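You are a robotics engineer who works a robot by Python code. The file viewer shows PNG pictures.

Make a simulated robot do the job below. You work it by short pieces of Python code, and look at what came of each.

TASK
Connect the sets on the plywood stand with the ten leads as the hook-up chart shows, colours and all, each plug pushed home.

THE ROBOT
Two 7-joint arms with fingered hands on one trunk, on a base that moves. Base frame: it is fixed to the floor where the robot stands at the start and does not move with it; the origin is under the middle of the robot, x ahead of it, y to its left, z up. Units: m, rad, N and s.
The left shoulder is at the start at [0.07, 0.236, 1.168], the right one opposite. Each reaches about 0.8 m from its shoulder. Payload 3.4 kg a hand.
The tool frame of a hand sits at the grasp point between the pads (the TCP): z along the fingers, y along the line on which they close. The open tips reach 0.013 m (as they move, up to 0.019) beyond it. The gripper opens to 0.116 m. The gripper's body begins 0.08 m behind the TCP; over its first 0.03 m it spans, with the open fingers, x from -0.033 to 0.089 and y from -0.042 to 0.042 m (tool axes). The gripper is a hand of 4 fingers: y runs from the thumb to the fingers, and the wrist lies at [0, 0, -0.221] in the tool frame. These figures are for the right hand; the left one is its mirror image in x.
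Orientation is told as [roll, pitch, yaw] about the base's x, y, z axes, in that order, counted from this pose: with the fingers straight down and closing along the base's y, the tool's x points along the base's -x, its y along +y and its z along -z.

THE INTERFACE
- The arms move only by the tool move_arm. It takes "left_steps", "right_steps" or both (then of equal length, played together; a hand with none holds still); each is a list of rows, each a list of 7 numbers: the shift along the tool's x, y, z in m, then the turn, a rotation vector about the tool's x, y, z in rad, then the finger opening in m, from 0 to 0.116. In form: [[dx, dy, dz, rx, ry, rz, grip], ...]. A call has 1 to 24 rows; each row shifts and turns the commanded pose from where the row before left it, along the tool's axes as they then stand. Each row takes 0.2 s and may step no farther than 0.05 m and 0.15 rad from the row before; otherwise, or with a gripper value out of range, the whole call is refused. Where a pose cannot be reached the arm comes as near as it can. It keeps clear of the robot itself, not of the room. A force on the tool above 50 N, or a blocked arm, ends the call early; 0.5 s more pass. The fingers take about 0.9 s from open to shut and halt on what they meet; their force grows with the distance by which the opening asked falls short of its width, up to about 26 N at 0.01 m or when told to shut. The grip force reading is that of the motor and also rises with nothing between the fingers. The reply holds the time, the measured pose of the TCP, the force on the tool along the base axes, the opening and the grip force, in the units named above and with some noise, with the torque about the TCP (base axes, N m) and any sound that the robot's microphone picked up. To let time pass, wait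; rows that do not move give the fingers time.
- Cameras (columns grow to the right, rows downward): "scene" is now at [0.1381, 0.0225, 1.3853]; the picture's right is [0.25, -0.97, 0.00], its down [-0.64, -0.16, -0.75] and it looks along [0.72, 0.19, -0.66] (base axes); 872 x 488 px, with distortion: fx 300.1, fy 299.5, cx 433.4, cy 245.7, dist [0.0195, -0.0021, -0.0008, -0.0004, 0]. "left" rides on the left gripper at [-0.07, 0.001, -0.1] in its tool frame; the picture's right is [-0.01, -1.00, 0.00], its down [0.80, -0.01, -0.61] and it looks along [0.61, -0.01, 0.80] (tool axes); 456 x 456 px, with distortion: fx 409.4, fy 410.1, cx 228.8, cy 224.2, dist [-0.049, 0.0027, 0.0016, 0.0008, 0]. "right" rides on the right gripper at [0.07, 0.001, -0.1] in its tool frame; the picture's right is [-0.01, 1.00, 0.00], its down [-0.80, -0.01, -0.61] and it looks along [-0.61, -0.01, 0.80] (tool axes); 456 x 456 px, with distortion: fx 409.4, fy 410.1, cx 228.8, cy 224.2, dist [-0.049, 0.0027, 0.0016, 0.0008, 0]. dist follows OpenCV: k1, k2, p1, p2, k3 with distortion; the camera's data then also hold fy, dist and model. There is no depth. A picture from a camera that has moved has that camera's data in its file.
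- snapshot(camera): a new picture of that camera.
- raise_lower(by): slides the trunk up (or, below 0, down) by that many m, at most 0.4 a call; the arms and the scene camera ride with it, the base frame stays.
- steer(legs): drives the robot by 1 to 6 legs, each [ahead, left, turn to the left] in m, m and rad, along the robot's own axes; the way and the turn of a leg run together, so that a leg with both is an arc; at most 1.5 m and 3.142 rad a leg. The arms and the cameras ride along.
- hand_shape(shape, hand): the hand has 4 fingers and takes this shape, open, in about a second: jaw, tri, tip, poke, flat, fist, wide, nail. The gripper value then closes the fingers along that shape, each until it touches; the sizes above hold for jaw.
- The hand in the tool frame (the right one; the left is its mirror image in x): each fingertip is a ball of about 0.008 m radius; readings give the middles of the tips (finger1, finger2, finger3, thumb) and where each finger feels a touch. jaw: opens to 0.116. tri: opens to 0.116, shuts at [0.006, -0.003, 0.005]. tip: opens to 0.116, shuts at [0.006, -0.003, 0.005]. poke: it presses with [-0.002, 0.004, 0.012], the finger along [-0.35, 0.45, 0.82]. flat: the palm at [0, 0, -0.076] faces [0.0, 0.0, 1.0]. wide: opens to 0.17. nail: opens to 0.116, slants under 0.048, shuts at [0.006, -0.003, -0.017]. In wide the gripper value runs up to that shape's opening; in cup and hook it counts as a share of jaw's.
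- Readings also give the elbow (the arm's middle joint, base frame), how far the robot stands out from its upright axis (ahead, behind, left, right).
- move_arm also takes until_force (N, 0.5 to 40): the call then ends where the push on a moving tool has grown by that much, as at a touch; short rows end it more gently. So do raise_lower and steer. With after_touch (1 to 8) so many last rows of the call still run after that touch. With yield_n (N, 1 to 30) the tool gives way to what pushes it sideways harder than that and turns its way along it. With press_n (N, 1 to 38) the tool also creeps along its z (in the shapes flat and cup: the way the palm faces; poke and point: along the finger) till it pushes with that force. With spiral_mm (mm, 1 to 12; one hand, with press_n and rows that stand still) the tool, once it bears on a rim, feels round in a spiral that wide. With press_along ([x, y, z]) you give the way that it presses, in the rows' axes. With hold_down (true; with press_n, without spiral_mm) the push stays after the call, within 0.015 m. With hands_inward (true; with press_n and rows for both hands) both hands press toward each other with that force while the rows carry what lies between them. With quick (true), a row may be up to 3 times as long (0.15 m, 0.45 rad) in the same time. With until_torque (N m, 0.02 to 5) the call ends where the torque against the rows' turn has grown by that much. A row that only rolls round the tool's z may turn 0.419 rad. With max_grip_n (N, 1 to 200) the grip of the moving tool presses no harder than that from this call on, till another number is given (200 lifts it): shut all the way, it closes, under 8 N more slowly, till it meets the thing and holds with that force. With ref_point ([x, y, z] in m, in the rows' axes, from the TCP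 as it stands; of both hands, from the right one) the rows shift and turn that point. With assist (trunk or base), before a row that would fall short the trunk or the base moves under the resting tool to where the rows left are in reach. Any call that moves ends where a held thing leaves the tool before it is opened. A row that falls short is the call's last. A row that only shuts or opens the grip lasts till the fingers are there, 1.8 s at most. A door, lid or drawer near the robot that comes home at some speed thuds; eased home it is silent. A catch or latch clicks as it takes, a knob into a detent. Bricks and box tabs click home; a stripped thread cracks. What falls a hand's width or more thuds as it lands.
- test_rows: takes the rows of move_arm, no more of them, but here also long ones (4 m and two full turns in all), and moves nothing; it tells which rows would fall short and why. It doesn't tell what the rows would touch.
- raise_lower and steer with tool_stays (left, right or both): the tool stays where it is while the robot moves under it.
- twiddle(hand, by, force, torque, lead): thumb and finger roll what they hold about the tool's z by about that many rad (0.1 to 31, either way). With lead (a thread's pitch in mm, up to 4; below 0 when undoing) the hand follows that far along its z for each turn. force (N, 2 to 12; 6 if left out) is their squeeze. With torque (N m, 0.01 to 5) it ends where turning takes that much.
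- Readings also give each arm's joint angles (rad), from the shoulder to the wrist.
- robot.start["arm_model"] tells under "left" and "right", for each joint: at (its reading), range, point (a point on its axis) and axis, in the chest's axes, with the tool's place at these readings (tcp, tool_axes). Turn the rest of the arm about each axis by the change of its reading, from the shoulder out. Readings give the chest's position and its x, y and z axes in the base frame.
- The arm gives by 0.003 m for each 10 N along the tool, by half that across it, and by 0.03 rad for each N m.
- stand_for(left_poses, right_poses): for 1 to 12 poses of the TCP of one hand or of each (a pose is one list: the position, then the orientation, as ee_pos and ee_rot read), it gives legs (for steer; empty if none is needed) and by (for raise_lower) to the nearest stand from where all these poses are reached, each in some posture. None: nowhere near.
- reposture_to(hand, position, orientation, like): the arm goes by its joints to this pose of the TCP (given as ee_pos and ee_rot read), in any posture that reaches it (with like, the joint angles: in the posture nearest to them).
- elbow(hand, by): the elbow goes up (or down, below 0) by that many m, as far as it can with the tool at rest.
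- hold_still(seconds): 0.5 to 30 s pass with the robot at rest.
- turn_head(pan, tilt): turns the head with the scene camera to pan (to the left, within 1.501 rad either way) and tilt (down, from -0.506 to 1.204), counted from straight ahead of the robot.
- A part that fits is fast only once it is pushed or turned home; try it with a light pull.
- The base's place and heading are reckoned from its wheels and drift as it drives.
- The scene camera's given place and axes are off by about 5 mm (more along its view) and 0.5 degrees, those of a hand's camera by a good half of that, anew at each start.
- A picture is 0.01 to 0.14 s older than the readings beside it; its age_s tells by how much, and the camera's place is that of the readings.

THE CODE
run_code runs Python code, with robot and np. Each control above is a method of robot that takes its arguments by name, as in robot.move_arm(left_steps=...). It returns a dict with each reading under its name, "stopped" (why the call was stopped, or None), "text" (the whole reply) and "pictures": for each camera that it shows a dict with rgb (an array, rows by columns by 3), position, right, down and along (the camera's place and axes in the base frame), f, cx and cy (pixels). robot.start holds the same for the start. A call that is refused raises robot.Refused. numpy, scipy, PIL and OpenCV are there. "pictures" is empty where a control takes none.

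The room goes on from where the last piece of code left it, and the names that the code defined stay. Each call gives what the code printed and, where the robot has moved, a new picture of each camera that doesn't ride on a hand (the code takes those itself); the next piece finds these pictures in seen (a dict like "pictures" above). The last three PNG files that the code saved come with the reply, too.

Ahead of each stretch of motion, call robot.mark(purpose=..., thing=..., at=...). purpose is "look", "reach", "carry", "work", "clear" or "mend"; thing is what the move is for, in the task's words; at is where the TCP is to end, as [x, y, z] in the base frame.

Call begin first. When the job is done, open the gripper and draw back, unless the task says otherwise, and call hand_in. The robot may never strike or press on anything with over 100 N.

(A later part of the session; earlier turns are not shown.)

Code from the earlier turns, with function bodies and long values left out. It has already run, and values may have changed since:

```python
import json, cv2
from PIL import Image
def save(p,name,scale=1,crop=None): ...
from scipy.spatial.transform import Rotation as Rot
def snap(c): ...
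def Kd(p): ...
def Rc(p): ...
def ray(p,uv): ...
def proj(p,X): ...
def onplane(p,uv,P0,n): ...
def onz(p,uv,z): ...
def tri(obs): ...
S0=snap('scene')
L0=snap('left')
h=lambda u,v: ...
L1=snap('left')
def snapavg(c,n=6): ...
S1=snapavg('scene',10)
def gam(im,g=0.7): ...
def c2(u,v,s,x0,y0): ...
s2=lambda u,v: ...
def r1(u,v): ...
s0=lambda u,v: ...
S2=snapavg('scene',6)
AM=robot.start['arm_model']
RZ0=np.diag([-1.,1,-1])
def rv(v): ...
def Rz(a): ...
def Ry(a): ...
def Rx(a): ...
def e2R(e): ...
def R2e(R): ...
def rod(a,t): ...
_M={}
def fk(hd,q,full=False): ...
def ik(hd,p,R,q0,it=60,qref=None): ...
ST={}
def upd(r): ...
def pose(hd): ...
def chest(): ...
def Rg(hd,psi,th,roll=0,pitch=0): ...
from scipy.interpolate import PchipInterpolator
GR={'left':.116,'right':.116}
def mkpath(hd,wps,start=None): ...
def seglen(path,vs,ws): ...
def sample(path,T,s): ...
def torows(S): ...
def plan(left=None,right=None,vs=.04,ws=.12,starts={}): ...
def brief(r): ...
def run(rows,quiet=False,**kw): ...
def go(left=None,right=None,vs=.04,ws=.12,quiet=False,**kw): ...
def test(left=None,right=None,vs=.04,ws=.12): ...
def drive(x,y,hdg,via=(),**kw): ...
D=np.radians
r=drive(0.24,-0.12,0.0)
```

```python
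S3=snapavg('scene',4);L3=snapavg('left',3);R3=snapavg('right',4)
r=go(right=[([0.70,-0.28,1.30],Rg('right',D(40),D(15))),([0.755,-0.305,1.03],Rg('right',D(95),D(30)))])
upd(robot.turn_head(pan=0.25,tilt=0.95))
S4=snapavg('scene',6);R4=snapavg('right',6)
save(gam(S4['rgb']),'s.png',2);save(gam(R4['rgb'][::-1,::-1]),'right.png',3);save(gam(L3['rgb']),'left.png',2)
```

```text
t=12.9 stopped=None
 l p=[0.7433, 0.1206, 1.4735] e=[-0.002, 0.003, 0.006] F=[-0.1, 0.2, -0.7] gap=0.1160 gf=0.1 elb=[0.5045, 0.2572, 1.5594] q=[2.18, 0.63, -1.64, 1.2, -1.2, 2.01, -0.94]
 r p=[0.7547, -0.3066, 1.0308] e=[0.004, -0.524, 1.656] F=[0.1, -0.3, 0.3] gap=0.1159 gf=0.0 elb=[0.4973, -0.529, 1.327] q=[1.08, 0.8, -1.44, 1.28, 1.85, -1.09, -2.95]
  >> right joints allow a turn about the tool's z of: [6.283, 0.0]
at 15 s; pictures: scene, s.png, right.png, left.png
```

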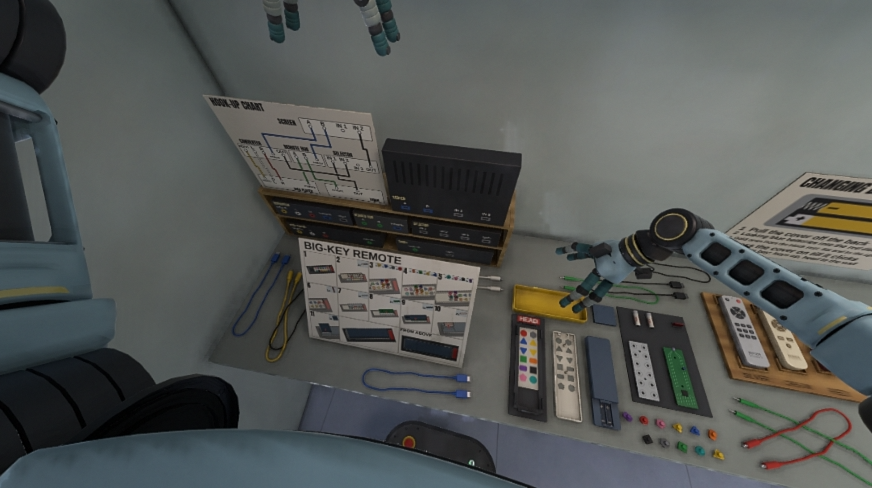

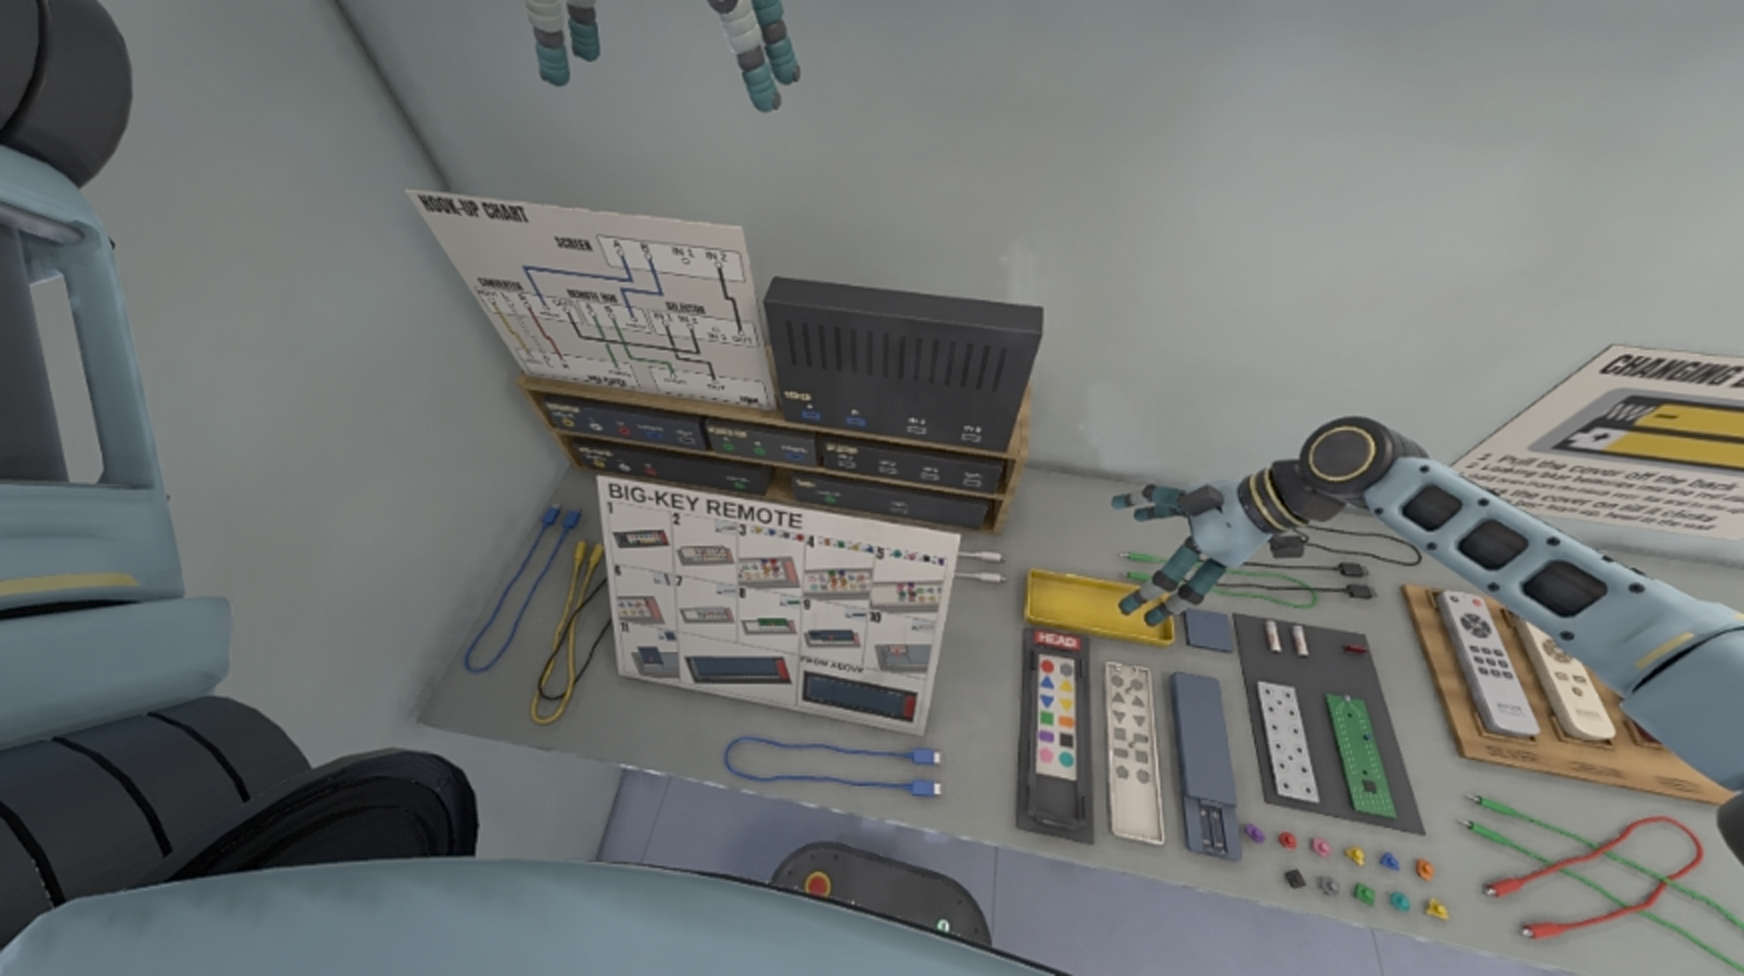

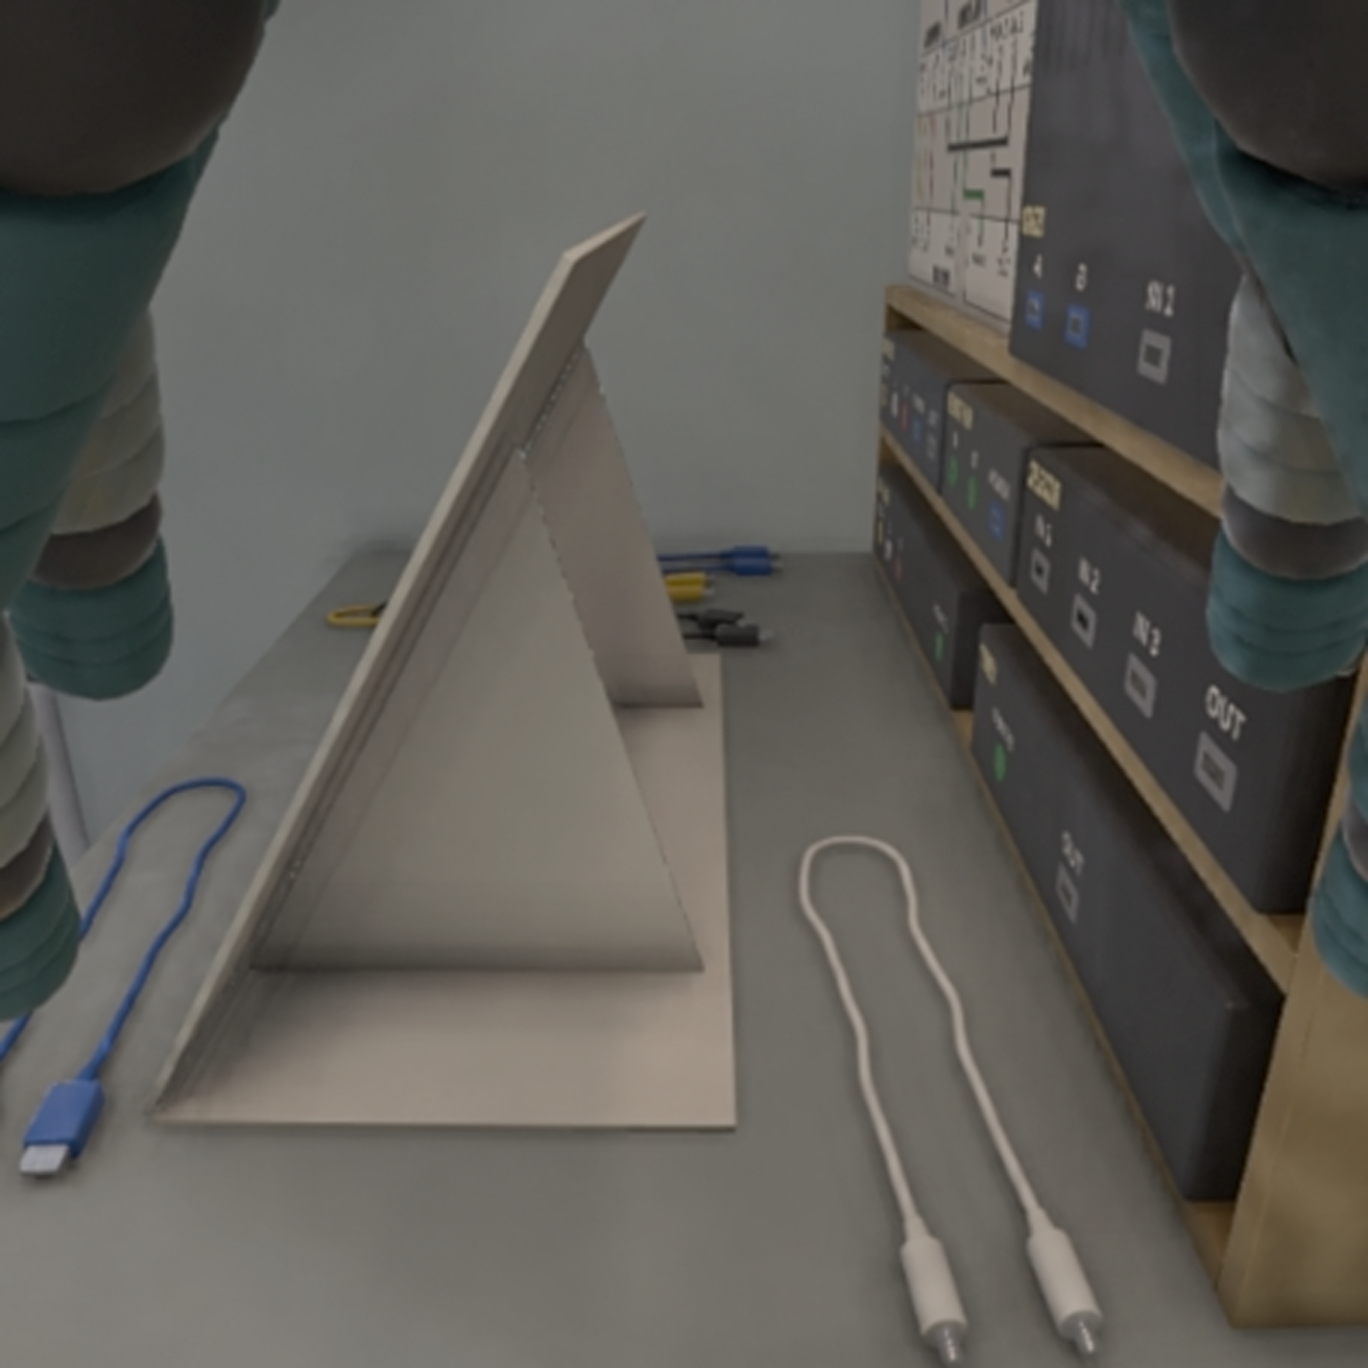

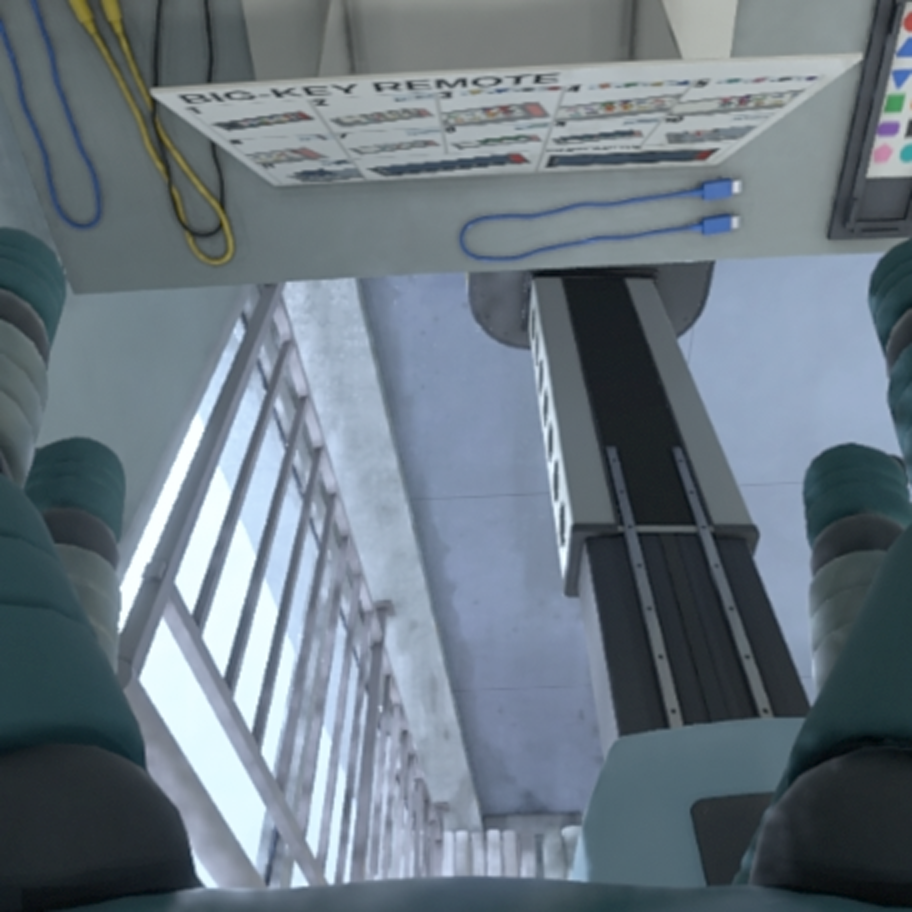

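```python
def r4(u,v):
    a=c2(u,v,3,0,0); return (455-a[0],455-a[1])
pts={'bTL':[(S4,h(597,476)),(L3,h(150,91)),(R4,r4(643,212))],
'bTR':[(S4,h(960,535)),(L3,h(862,55)),(R4,r4(563,254))],
'bBR':[(S4,h(923,734)),(L3,h(722,164)),(R4,r4(153,1112))],
'bBL':[(S4,h(618,674)),(L3,h(275,185))],
'tableFL':[(S4,h(418,722)),(L3,h(73,294)),(R4,r4(350,552))],
'scrA':[(S4,h(811,414)),(R4,r4(1035,309))],
'scrB':[(S4,h(856,421)),(R4,r4(1078,326))],
'scrIN1':[(S4,h(916,429)),(R4,r4(1154,356))],
'selIN1':[(S4,h(847,463)),(R4,r4(1040,570))],
'selIN2':[(S4,h(887,469)),(R4,r4(1084,621))],
'selIN3':[(S4,h(930,475)),(R4,r4(1140,685))],
'selOUT':[(S4,h(972,481)),(R4,r4(1215,771))],
'hubA':[(S4,h(728,445)),(R4,r4(953,472))],
'hubB':[(S4,h(759,450)),(R4,r4(972,492))],
'hubP':[(S4,h(796,455)),(R4,r4(997,520))],
'tuOUT':[(S4,h(899,507)),(R4,r4(1067,893))],
'tuRem':[(S4,h(830,498)),(R4,r4(1000,762))],
'dpRem':[(S4,h(739,485)),(R4,r4(939,645))],
'dpR':[(S4,h(650,470)),(R4,r4(898,566))],
'cvR':[(S4,h(624,430)),(R4,r4(905,414))],
'cvP':[(S4,h(655,435)),(R4,r4(917,429))],
'cvOUT':[(S4,h(686,440)),(R4,r4(932,445))],
'white1':[(S4,h(1000,557)),(R4,r4(1080,1317))],
'white2':[(S4,h(1002,578)),(R4,r4(943,1327))],
'blueF1':[(S4,h(925,757)),(L3,h(718,190)),(R4,r4(65,1112))],
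'standBR':[(S4,h(996,533)),(R4,r4(1228,1325))],
}
P4={}
for k,o in pts.items():
    X,e=tri(o);P4[k]=X;print(k,X,np.array(e).ravel())
for n,uv in[('plateRR',r4(735,1128)),('plateRL',r4(720,655)),('gusR',r4(703,968)),('gusL',r4(703,707)),('wall',r4(873,552))]:print(n,onz(R4,uv,.812))
for n,uv in[('cab foot',h(1283,402)),('cab foot2',h(1740,612))]:print(n,onz(S2,uv,0))
print(tri([(S2,h(1440,169)),(S3,(763,102))]),tri([(S2,h(1408,213)),(S3,(747,132))]))
```

```text
bTL [0.6876 0.3026 1.069 ] [ 0.8  1.  -1.4  1.  -1.1  0.7]
bTR [ 0.7144 -0.1127  1.0683] [ 0.8  0.9 -1.7  0.9 -3.6  2. ]
bBR [ 0.5696 -0.125   0.813 ] [ 2.2  1.  -2.3 -0.9 -0.5  2.7]
bBL [0.5427 0.29   0.8207] [ 1.1 -0.1 -1.3  0.7]
tableFL [0.4228 0.5144 0.8097] [ 0.2  0.8  0.1  0.8 -1.3  0.2]
scrA [0.8685 0.1092 1.0361] [-0.3  1.  -1.9  1.5]
scrB [0.8724 0.0489 1.0355] [-0.3  0.9 -1.9  1.4]
scrIN1 [ 0.8784 -0.0296  1.0353] [-0.3  1.  -2.6  1.8]
selIN1 [0.8722 0.0639 0.9402] [-0.2  1.3 -2.7  1.7]
selIN2 [0.877  0.0059 0.9389] [-0.3  1.3 -3.   1.9]
selIN3 [ 0.881  -0.0557  0.9396] [-0.3  1.4 -3.8  2.3]
selOUT [ 0.8857 -0.1149  0.9391] [-0.3  1.4 -4.6  2.6]
hubA [0.8598 0.2418 0.9406] [-0.2  1.4 -2.2  1.5]
hubB [0.8629 0.1946 0.9407] [-0.2  1.2 -2.   1.4]
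hubP [0.8669 0.1392 0.9411] [-0.2  1.3 -2.4  1.6]
tuOUT [ 0.8799 -0.0154  0.8407] [-0.2  2.  -4.8  2.9]
tuRem [0.8709 0.0942 0.8409] [-0.2  1.5 -3.   1.8]
dpRem [0.8592 0.2426 0.8416] [-0.1  1.2 -1.9  1.2]
dpR [0.8491 0.3923 0.8434] [-0.2  1.4 -1.9  1.3]
cvR [0.8474 0.4012 0.9431] [-0.2  1.  -1.3  0.9]
cvP [0.8506 0.3529 0.9423] [-0.2  1.  -1.4  1. ]
cvOUT [0.8543 0.3052 0.9416] [-0.2  0.9 -1.3  0.9]
white1 [ 0.8506 -0.1825  0.8127] [ 0.1  1.1 -3.7  2.2]
white2 [ 0.8141 -0.1899  0.8156] [ 0.2  1.1 -3.7  2.4]
blueF1 [ 0.5433 -0.1296  0.8131] [ 0.9  0.7 -0.7 -0.  -1.7  1.3]
standBR [ 0.8963 -0.172   0.8014] [-0.   1.9 -6.5  3.6]
plateRR [ 0.7553 -0.1198  0.812 ]
plateRL [0.7297 0.2913 0.812 ]
gusR [ 0.74   -0.0361  0.812 ]
gusL [0.7243 0.2097 0.812 ]
wall [0.8385 0.5256 0.812 ]
cab foot [ 0.3484 -2.6224  0.    ]
cab foot2 [-0.9835 -2.6214  0.    ]
(array([ 0.3773, -2.8382,  0.8328]), [array([ 0., -0.]), array([-0.,  0.])]) (array([ 0.3402, -2.3821,  0.8358]), [array([-1.5,  1.5]), array([ 1.9, -1.5])])
at 15 s; pictures: none, as the robot has not moved
```

```python
Rb=Rz(D(3.6))@Ry(D(22))@Rz(D(90))@RZ0
Gb=np.array([0.690,0.095,1.046])
pre=Gb-Rb[:,2]*0.07
test(left=[(pre,Rb,.06),(Gb,Rb,.06)])
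robot.mark(purpose='reach',thing='remote instruction easel that blocks the jacks',at=Gb.tolist())
r=go(left=[(pre,Rb,.06)])
L5=snapavg('left',4);S5=snapavg('scene',3)
def draw(p,pts,name,scale=2,flip=False,crop=None,g=0.7,lines=()):
    im=gam(p['rgb'],g);x0,y0=(crop[0],crop[1]) if crop else (0,0)
    if crop: im=im[crop[1]:crop[3],crop[0]:crop[2]]
    im=cv2.resize(im,None,fx=scale,fy=scale,interpolation=cv2.INTER_CUBIC)
    tp=lambda X:tuple(np.round(((proj(p,X)-[x0,y0])+.5)*scale-.5).astype(int).tolist())
    for X in pts: cv2.drawMarker(im,tp(X),(255,0,255),cv2.MARKER_CROSS,10,1)
    for a,b in lines: cv2.line(im,tp(a),tp(b),(0,255,255),1)
    if flip: im=im[::-1,::-1]
    Image.fromarray(np.ascontiguousarray(im)).save(name)
draw(L5,[P4['bTL']*(1-a)+P4['bTR']*a for a in np.linspace(.4,1,7)]+[Gb],'left.png',2,flip=True)
```

```text
17 rows: every row is in reach
left fingertips at the last pose, as now bent (base frame): [[0.624, 0.11, 1.066], [0.626, 0.073, 1.066], [0.749, 0.08, 1.017], [0.746, 0.118, 1.017]]
t=18.8 stopped=None
 l p=[0.7152, 0.0982, 1.109] e=[0.386, -0.004, 1.631] F=[-1.1, 0.2, 0.4] gap=0.0591 gf=0.0 elb=[0.5525, 0.2394, 1.4414] q=[1.72, 0.55, -2.17, 1.28, -1.03, 1.43, 0.61]
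 r p=[0.7549, -0.3067, 1.0309] e=[0.004, -0.524, 1.656] F=[-0.3, 0.0, 0.2] gap=0.1159 gf=0.1 elb=[0.5003, -0.5313, 1.3227] q=[1.08, 0.81, -1.44, 1.29, 1.85, -1.1, -2.94]
  >> left joints allow a turn about the tool's z of: [3.665, -2.443]
at 19 s; pictures: scene, left.png
```

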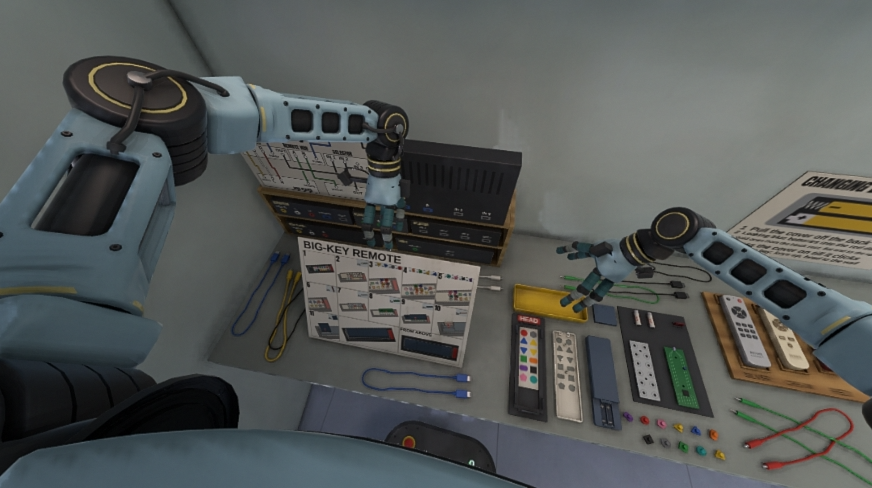

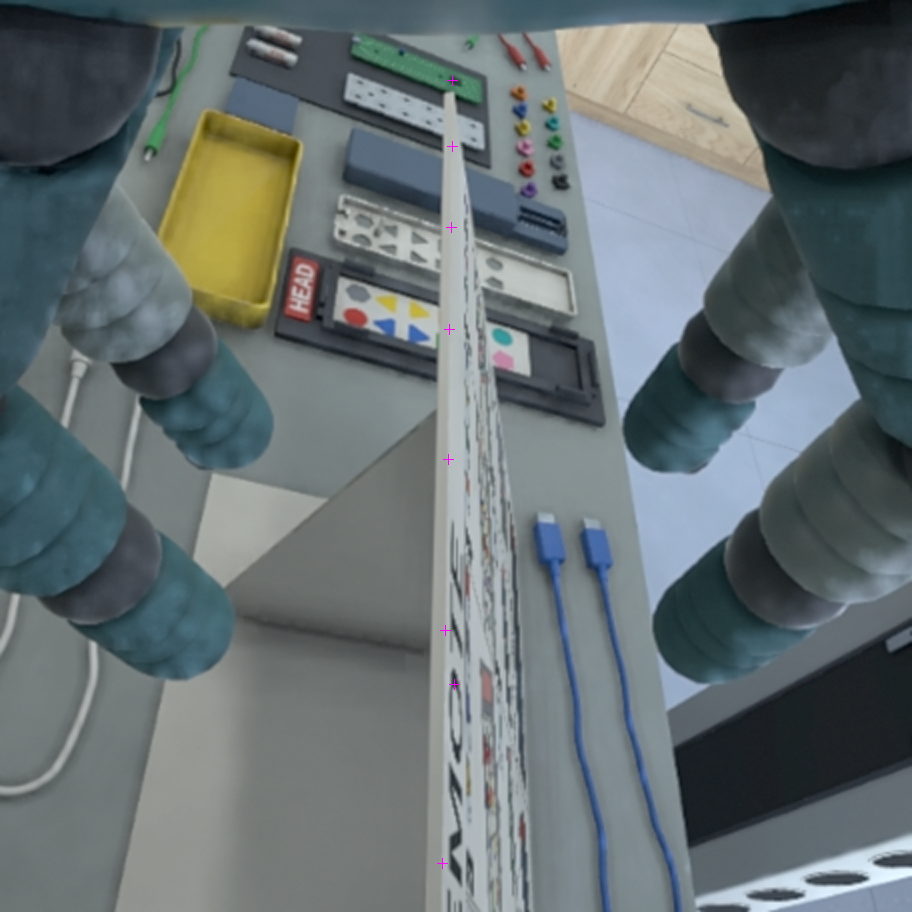

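```python
Gb=np.array([0.692,0.095,1.045])
r=go(left=[(Gb,Rb,.04)],vs=.025)
r=run({'left':[[0,0,0,0,0,0,0.0]]},max_grip_n=20)
print(r['left_fingertips'],r['left_wrist_torque'])
S6=snapavg('scene',2);R6=snapavg('right',2);EASEL0=pose('left')
robot.mark(purpose='carry',thing='remote instruction easel',at=(Gb+[0,0,.03]).tolist())
p,R=pose('left')
r=go(left=[(p+[0,0,.02],None,0)],vs=.004,until_force=10)
print(r['left_wrist_torque'])
R7=snapavg('right',2);save(np.hstack([gam(R6['rgb'][::-1,::-1]),gam(R7['rgb'][::-1,::-1])]),'right.png',2)
```

```text
t=20.1 stopped=None
 l p=[0.6924, 0.0939, 1.0465] e=[0.377, 0.004, 1.63] F=[0.1, -0.7, 0.0] gap=0.0400 gf=0.1 elb=[0.5529, 0.2418, 1.4148] q=[1.61, 0.55, -2.2, 1.32, -1.09, 1.28, 0.64]
 r p=[0.7548, -0.3067, 1.031] e=[0.004, -0.524, 1.656] F=[0.0, 0.2, 0.1] gap=0.1159 gf=0.1 elb=[0.5003, -0.5313, 1.3227] q=[1.08, 0.81, -1.44, 1.28, 1.85, -1.1, -2.94]
  >> left joints allow a turn about the tool's z of: [3.665, -2.443]
t=22.2 stopped=None
 l p=[0.6921, 0.0939, 1.0464] e=[0.379, 0.005, 1.63] F=[-0.6, -0.7, -0.6] gap=0.0001 gf=20.2 elb=[0.5527, 0.2418, 1.4106] q=[1.61, 0.55, -2.2, 1.32, -1.09, 1.29, 0.64]
 r p=[0.7548, -0.3067, 1.0309] e=[0.004, -0.524, 1.656] F=[-1.3, 0.5, -0.6] gap=0.1159 gf=0.2 elb=[0.5003, -0.5313, 1.3227] q=[1.08, 0.81, -1.44, 1.28, 1.85, -1.1, -2.94]
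  >> left_mean force: [-0.63, -0.01, 0.43] | left_touch: [[-0.0192, 0.0028, 0.0045], [0.0197, 0.0037, 0.0044], [0.019, 0.0005, 0.0027], [-0.019, 0.0009, 0.003]] | right_mean force: [0.01, 0.07, -0.2] | left joints allow a turn about the tool's z of: [3.665, -2.443]
[[-0.0181, 0.0079, 0.0043], [0.0193, 0.0075, 0.0045], [0.0189, -0.0044, 0.0035], [-0.0191, -0.0043, 0.0033]] [-0.02, 0.07, -0.04]
t=24.1 stopped=None
 l p=[0.6937, 0.0937, 1.0671] e=[0.377, 0.005, 1.632] F=[0.2, 0.8, -2.9] gap=0.0001 gf=19.7 elb=[0.549, 0.2463, 1.4264] q=[1.66, 0.57, -2.19, 1.36, -1.09, 1.32, 0.66]
 r p=[0.755, -0.3066, 1.0309] e=[0.004, -0.524, 1.656] F=[-0.6, -0.3, 0.1] gap=0.1159 gf=0.0 elb=[0.5003, -0.5313, 1.3227] q=[1.08, 0.81, -1.44, 1.29, 1.85, -1.1, -2.94]
  >> left_touch: [[-0.0189, 0.0044, 0.0033], [0.0189, 0.003, 0.0044], [0.0187, 0.0003, 0.0029], [-0.0191, 0.002, 0.0041]] | left joints allow a turn about the tool's z of: [3.665, -2.443]
[-0.01, -0.02, 0.01]
at 24 s; pictures: scene, right.png
```

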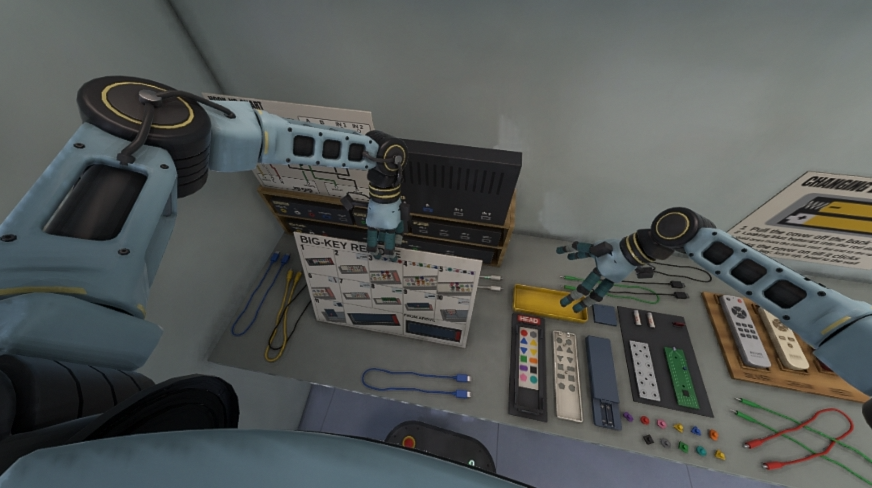

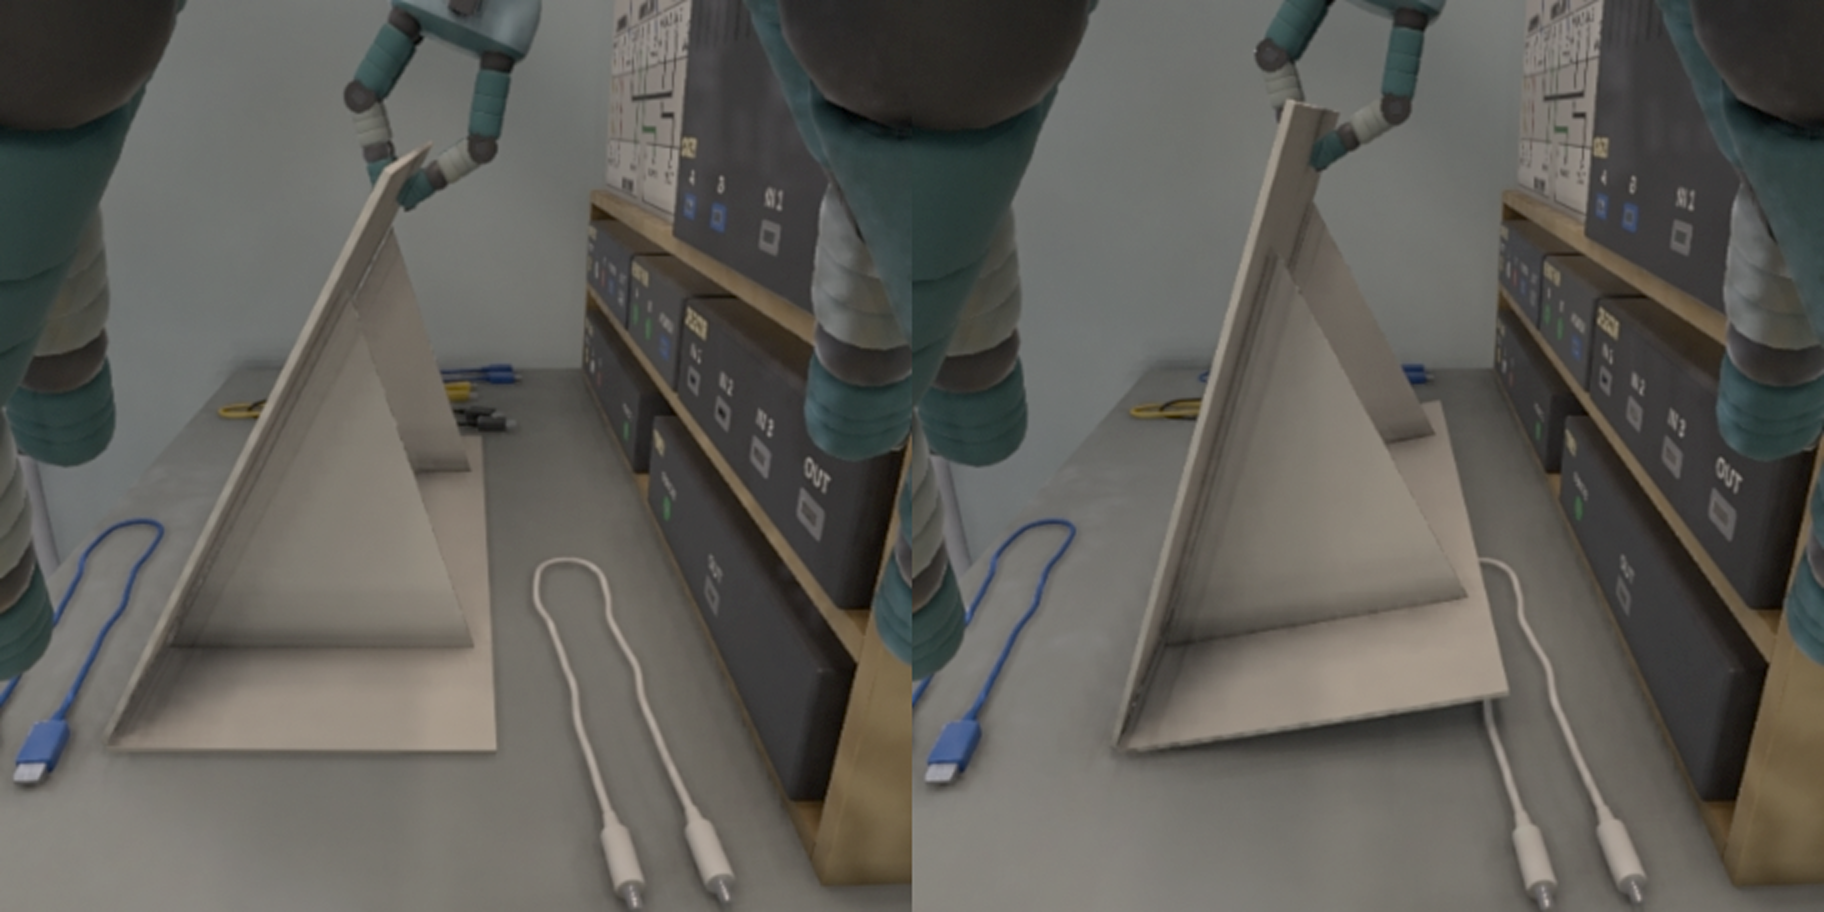

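```python
p,R=pose('left')
robot.mark(purpose='carry',thing='remote instruction easel',at=[0.68,0.094,1.17])
r=go(left=[([0.68,0.094,1.17],None,0)],vs=.015)
upd(robot.turn_head(pan=-1.15,tilt=0.62))
S8=snapavg('scene',6);R8=snapavg('right',2)
save(gam(S8['rgb']),'s.png',2);save(gam(R8['rgb'][::-1,::-1]),'right.png',1.5)
def rectify(p,z,xr,yr,res):
    xs=np.arange(xr[1],xr[0],-res);ys=np.arange(yr[1],yr[0],-res)
    G=np.stack(np.meshgrid(xs,ys,indexing='ij'),-1).reshape(-1,2);X=np.c_[G,np.full(len(G),z)]
    uv=proj(p,X).reshape(len(xs),len(ys),2).astype(np.float32)
    uv[((X-p['position'])@p['along']<0.02).reshape(len(xs),len(ys))]=-9
    return cv2.remap(gam(p['rgb']),uv[...,0],uv[...,1],cv2.INTER_CUBIC)
def topview(p,z,xr,yr,res,name=None,tick=0.1):
    im=rectify(p,z,xr,yr,res)
    for x in np.arange(np.ceil(xr[0]/tick)*tick,xr[1],tick):
        v=int(round((xr[1]-x)/res));cv2.putText(im,'%.2f'%x,(2,v),0,.4,(255,255,0),1)
        for y in np.arange(np.ceil(yr[0]/tick)*tick,yr[1],tick): cv2.drawMarker(im,(int(round((yr[1]-y)/res)),v),(255,0,255),0,5,1)
    for y in np.arange(np.ceil(yr[0]/tick)*tick,yr[1],tick): cv2.putText(im,'%.2f'%y,(int(round((yr[1]-y)/res))-18,12),0,.4,(255,255,0),1)
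    if name: Image.fromarray(im).save(name)
    return im
_=topview(S8,.812,(-.4,1.25),(-3.2,-.2),.002,'top.png',.2)
```

```text
t=26.2 stopped=None
 l p=[0.6787, 0.0932, 1.1704] e=[0.375, 0.005, 1.633] F=[0.6, -0.1, -3.5] gap=0.0001 gf=19.8 elb=[0.5258, 0.2753, 1.4771] q=[1.9, 0.69, -2.16, 1.56, -1.03, 1.47, 0.74]
 r p=[0.7551, -0.3065, 1.0309] e=[0.006, -0.524, 1.656] F=[0.0, 0.7, -0.2] gap=0.1159 gf=0.1 elb=[0.4974, -0.5323, 1.3284] q=[1.1, 0.81, -1.48, 1.28, 1.87, -1.08, -2.95]
  >> left_touch: [[-0.0193, 0.0045, 0.0046], [0.0193, 0.0023, 0.004], [0.019, -0.0006, 0.0034], [-0.0198, 0.001, 0.0042]] | left joints allow a turn about the tool's z of: [3.84, -2.443]
at 28 s; pictures: scene, s.png, right.png, top.png
```

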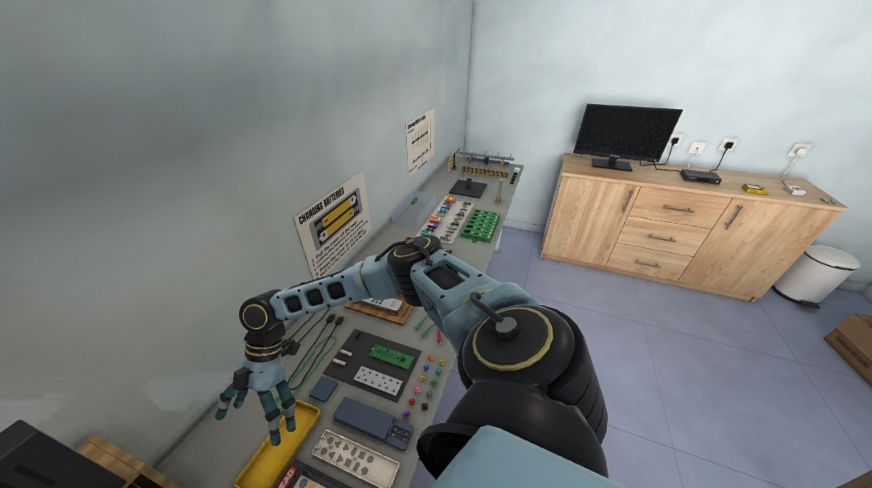

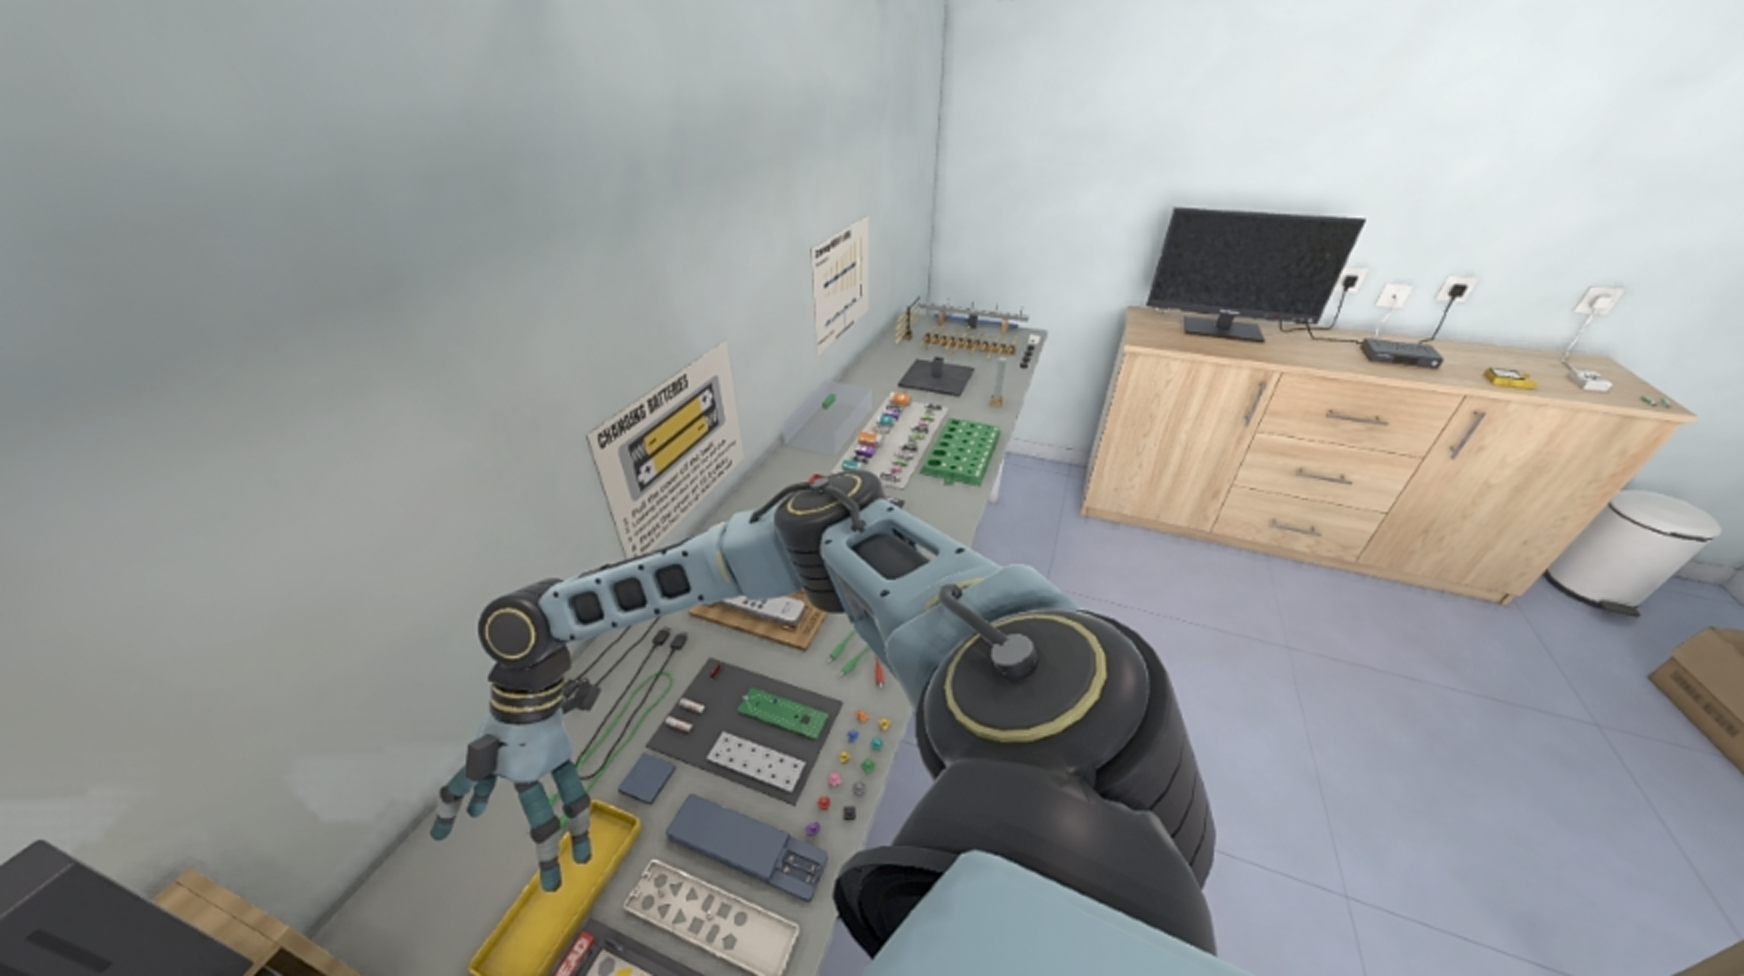

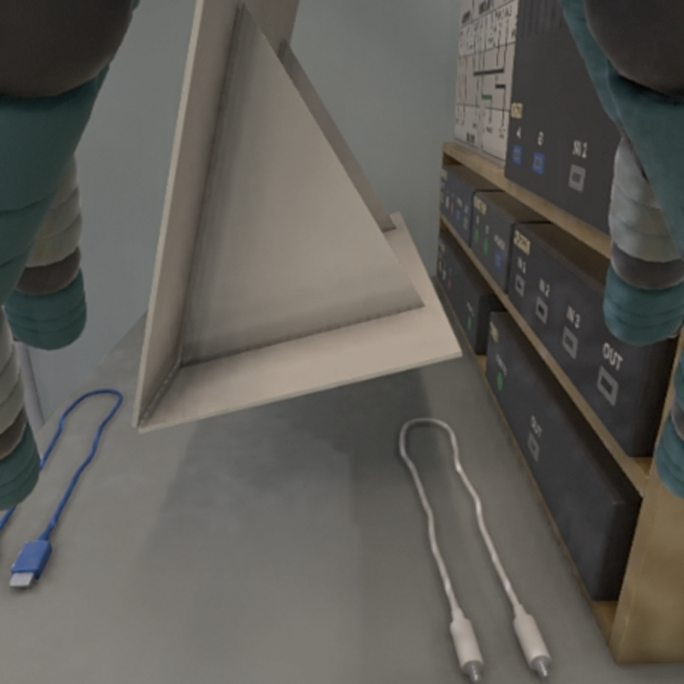

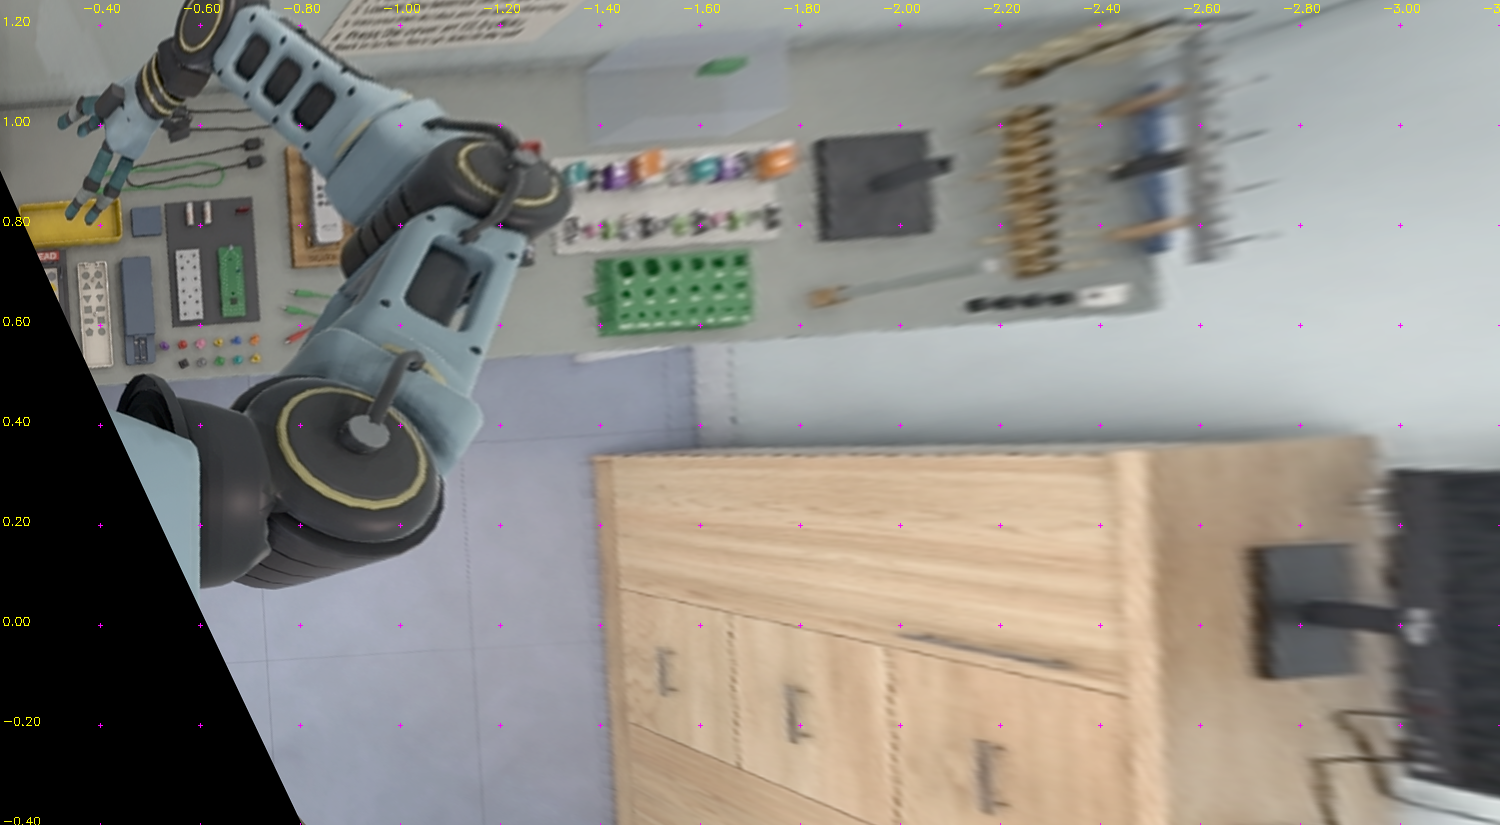

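```python
_=topview(S8,.83,(-1.4,.5),(-3.2,-2.1),.002,'top.png',.2)
_=topview(S8,0,(-2.4,.8),(-3.2,0),.003,'floor.png',.4)
for uv in [h(1700,972),h(1743,945),h(1650,678),h(1743,775)]: print(onz(S8,uv,0),onz(S8,uv,.4),onz(S8,uv,.8))
print(tri([(S2,h(1440,169)),(S3,(763,102)),(S8,h(1128,308))]),tri([(S2,h(1408,213)),(S8,h(1124,345))]))
print(onz(S8,h(1084,514),0),onz(S8,h(1507,603),0))
```

```text
code13:11: RuntimeWarning: overflow encountered in cast
  uv=proj(p,X).reshape(len(xs),len(ys),2).astype(np.float32)
[-1.1327 -1.4077  0.    ] [-0.7769 -1.1144  0.4   ] [-0.421  -0.8211  0.8   ]
[-1.2493 -1.5174 -0.    ] [-0.8652 -1.1975  0.4   ] [-0.481  -0.8775  0.8   ]
[-1.4535 -2.4102  0.    ] [-1.0197 -1.8734  0.4   ] [-0.586  -1.3365  0.8   ]
[-1.5089 -2.0779  0.    ] [-1.0616 -1.6218  0.4   ] [-0.6144 -1.1657  0.8   ]
(array([ 0.376 , -2.8292,  0.8361]), [array([ 0.2, -0.2]), array([ 0.3, -0. ]), array([-0.2,  0.2])]) (array([ 0.3503, -2.5126,  0.801 ]), [array([ 0., -0.]), array([-0.,  0.])])
[ 0.3301 -2.5462  0.    ] [-1.1639 -2.6409  0.    ]
at 28 s; pictures: top.png, floor.png
```

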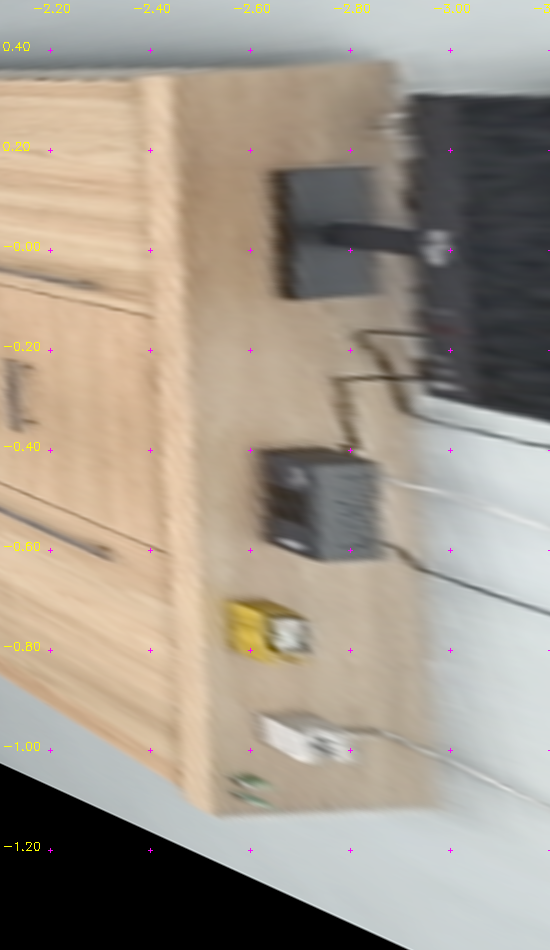

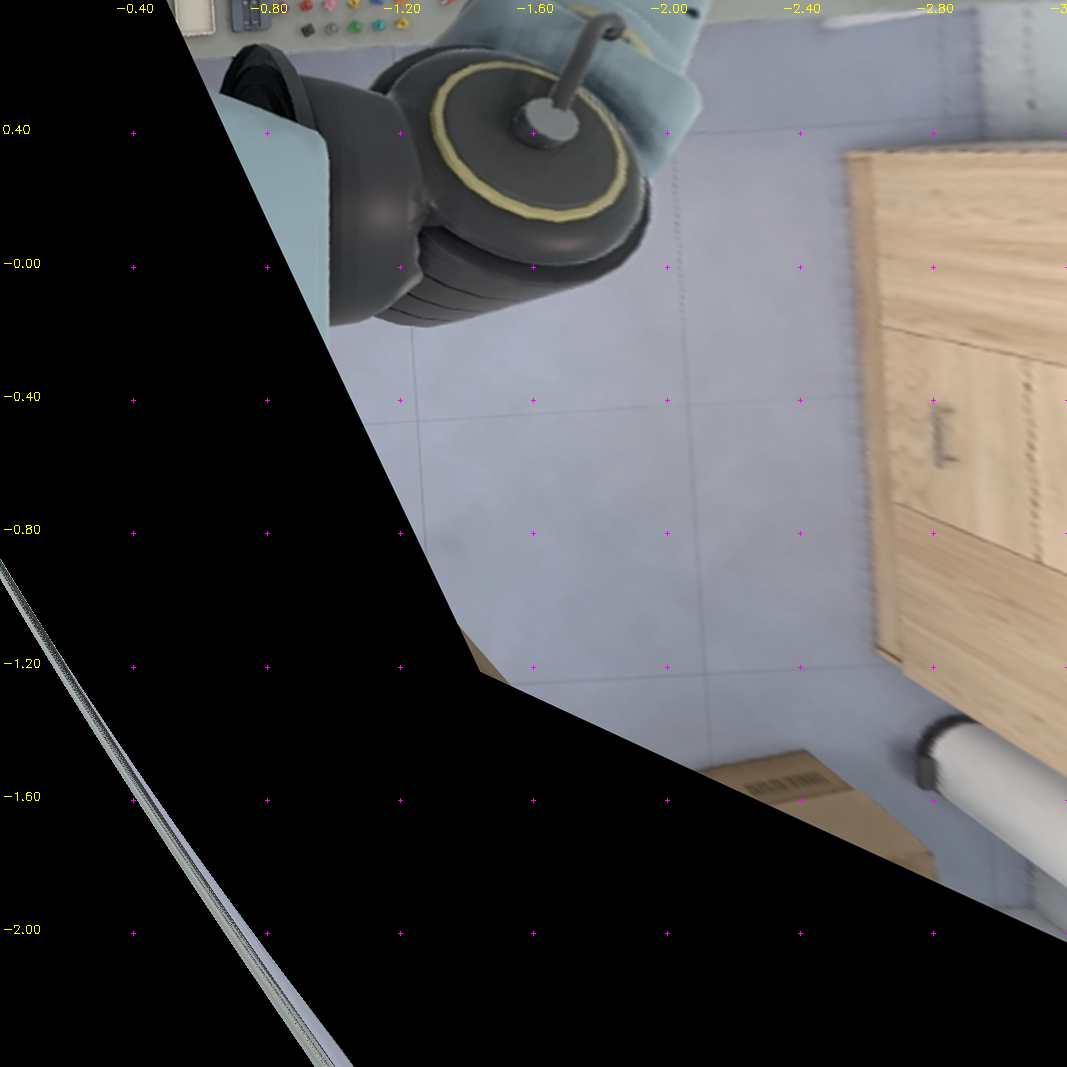

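```python
robot.mark(purpose='carry',thing='remote instruction easel, to the sideboard',at=[0.1,-2.3,1.17])
r=drive(-0.10,-1.80,D(-93),via=[(0.02,-0.18,D(-5)),(0.02,-0.75,D(-80))])
upd(robot.turn_head(pan=0.0,tilt=0.8))
brief(r)
S9=snapavg('scene',6);R9=snapavg('right',3);L9=snapavg('left',3)
save(gam(S9['rgb']),'s.png',2);save(np.hstack([gam(L9['rgb'][::-1,::-1]),gam(R9['rgb'][::-1,::-1])]),'right.png',2)
```

```text
base [-0.1465, -1.8147, -1.67] None
t=39.8 stopped=None
 l p=[0.0128, -2.278, 1.1721] e=[0.376, 0.006, -0.05] F=[0.3, -0.6, -3.2] gap=0.0001 gf=19.7 elb=[0.2114, -2.1467, 1.4776] q=[1.9, 0.69, -2.16, 1.56, -1.03, 1.48, 0.74]
 r p=[-0.3937, -2.3079, 1.0299] e=[0.004, -0.521, -0.024] F=[-0.2, -0.3, 0.0] gap=0.1159 gf=0.1 elb=[-0.587, -2.0317, 1.3295] q=[1.1, 0.81, -1.48, 1.29, 1.87, -1.08, -2.94]
  >> left_touch: [[-0.019, 0.0023, 0.0049], [0.0193, 0.0029, 0.0035], [0.0188, 0.0001, 0.0036], [-0.0191, -0.0003, 0.0039]] | cut short: leg 2
at 42 s; pictures: scene, s.png, right.png
```

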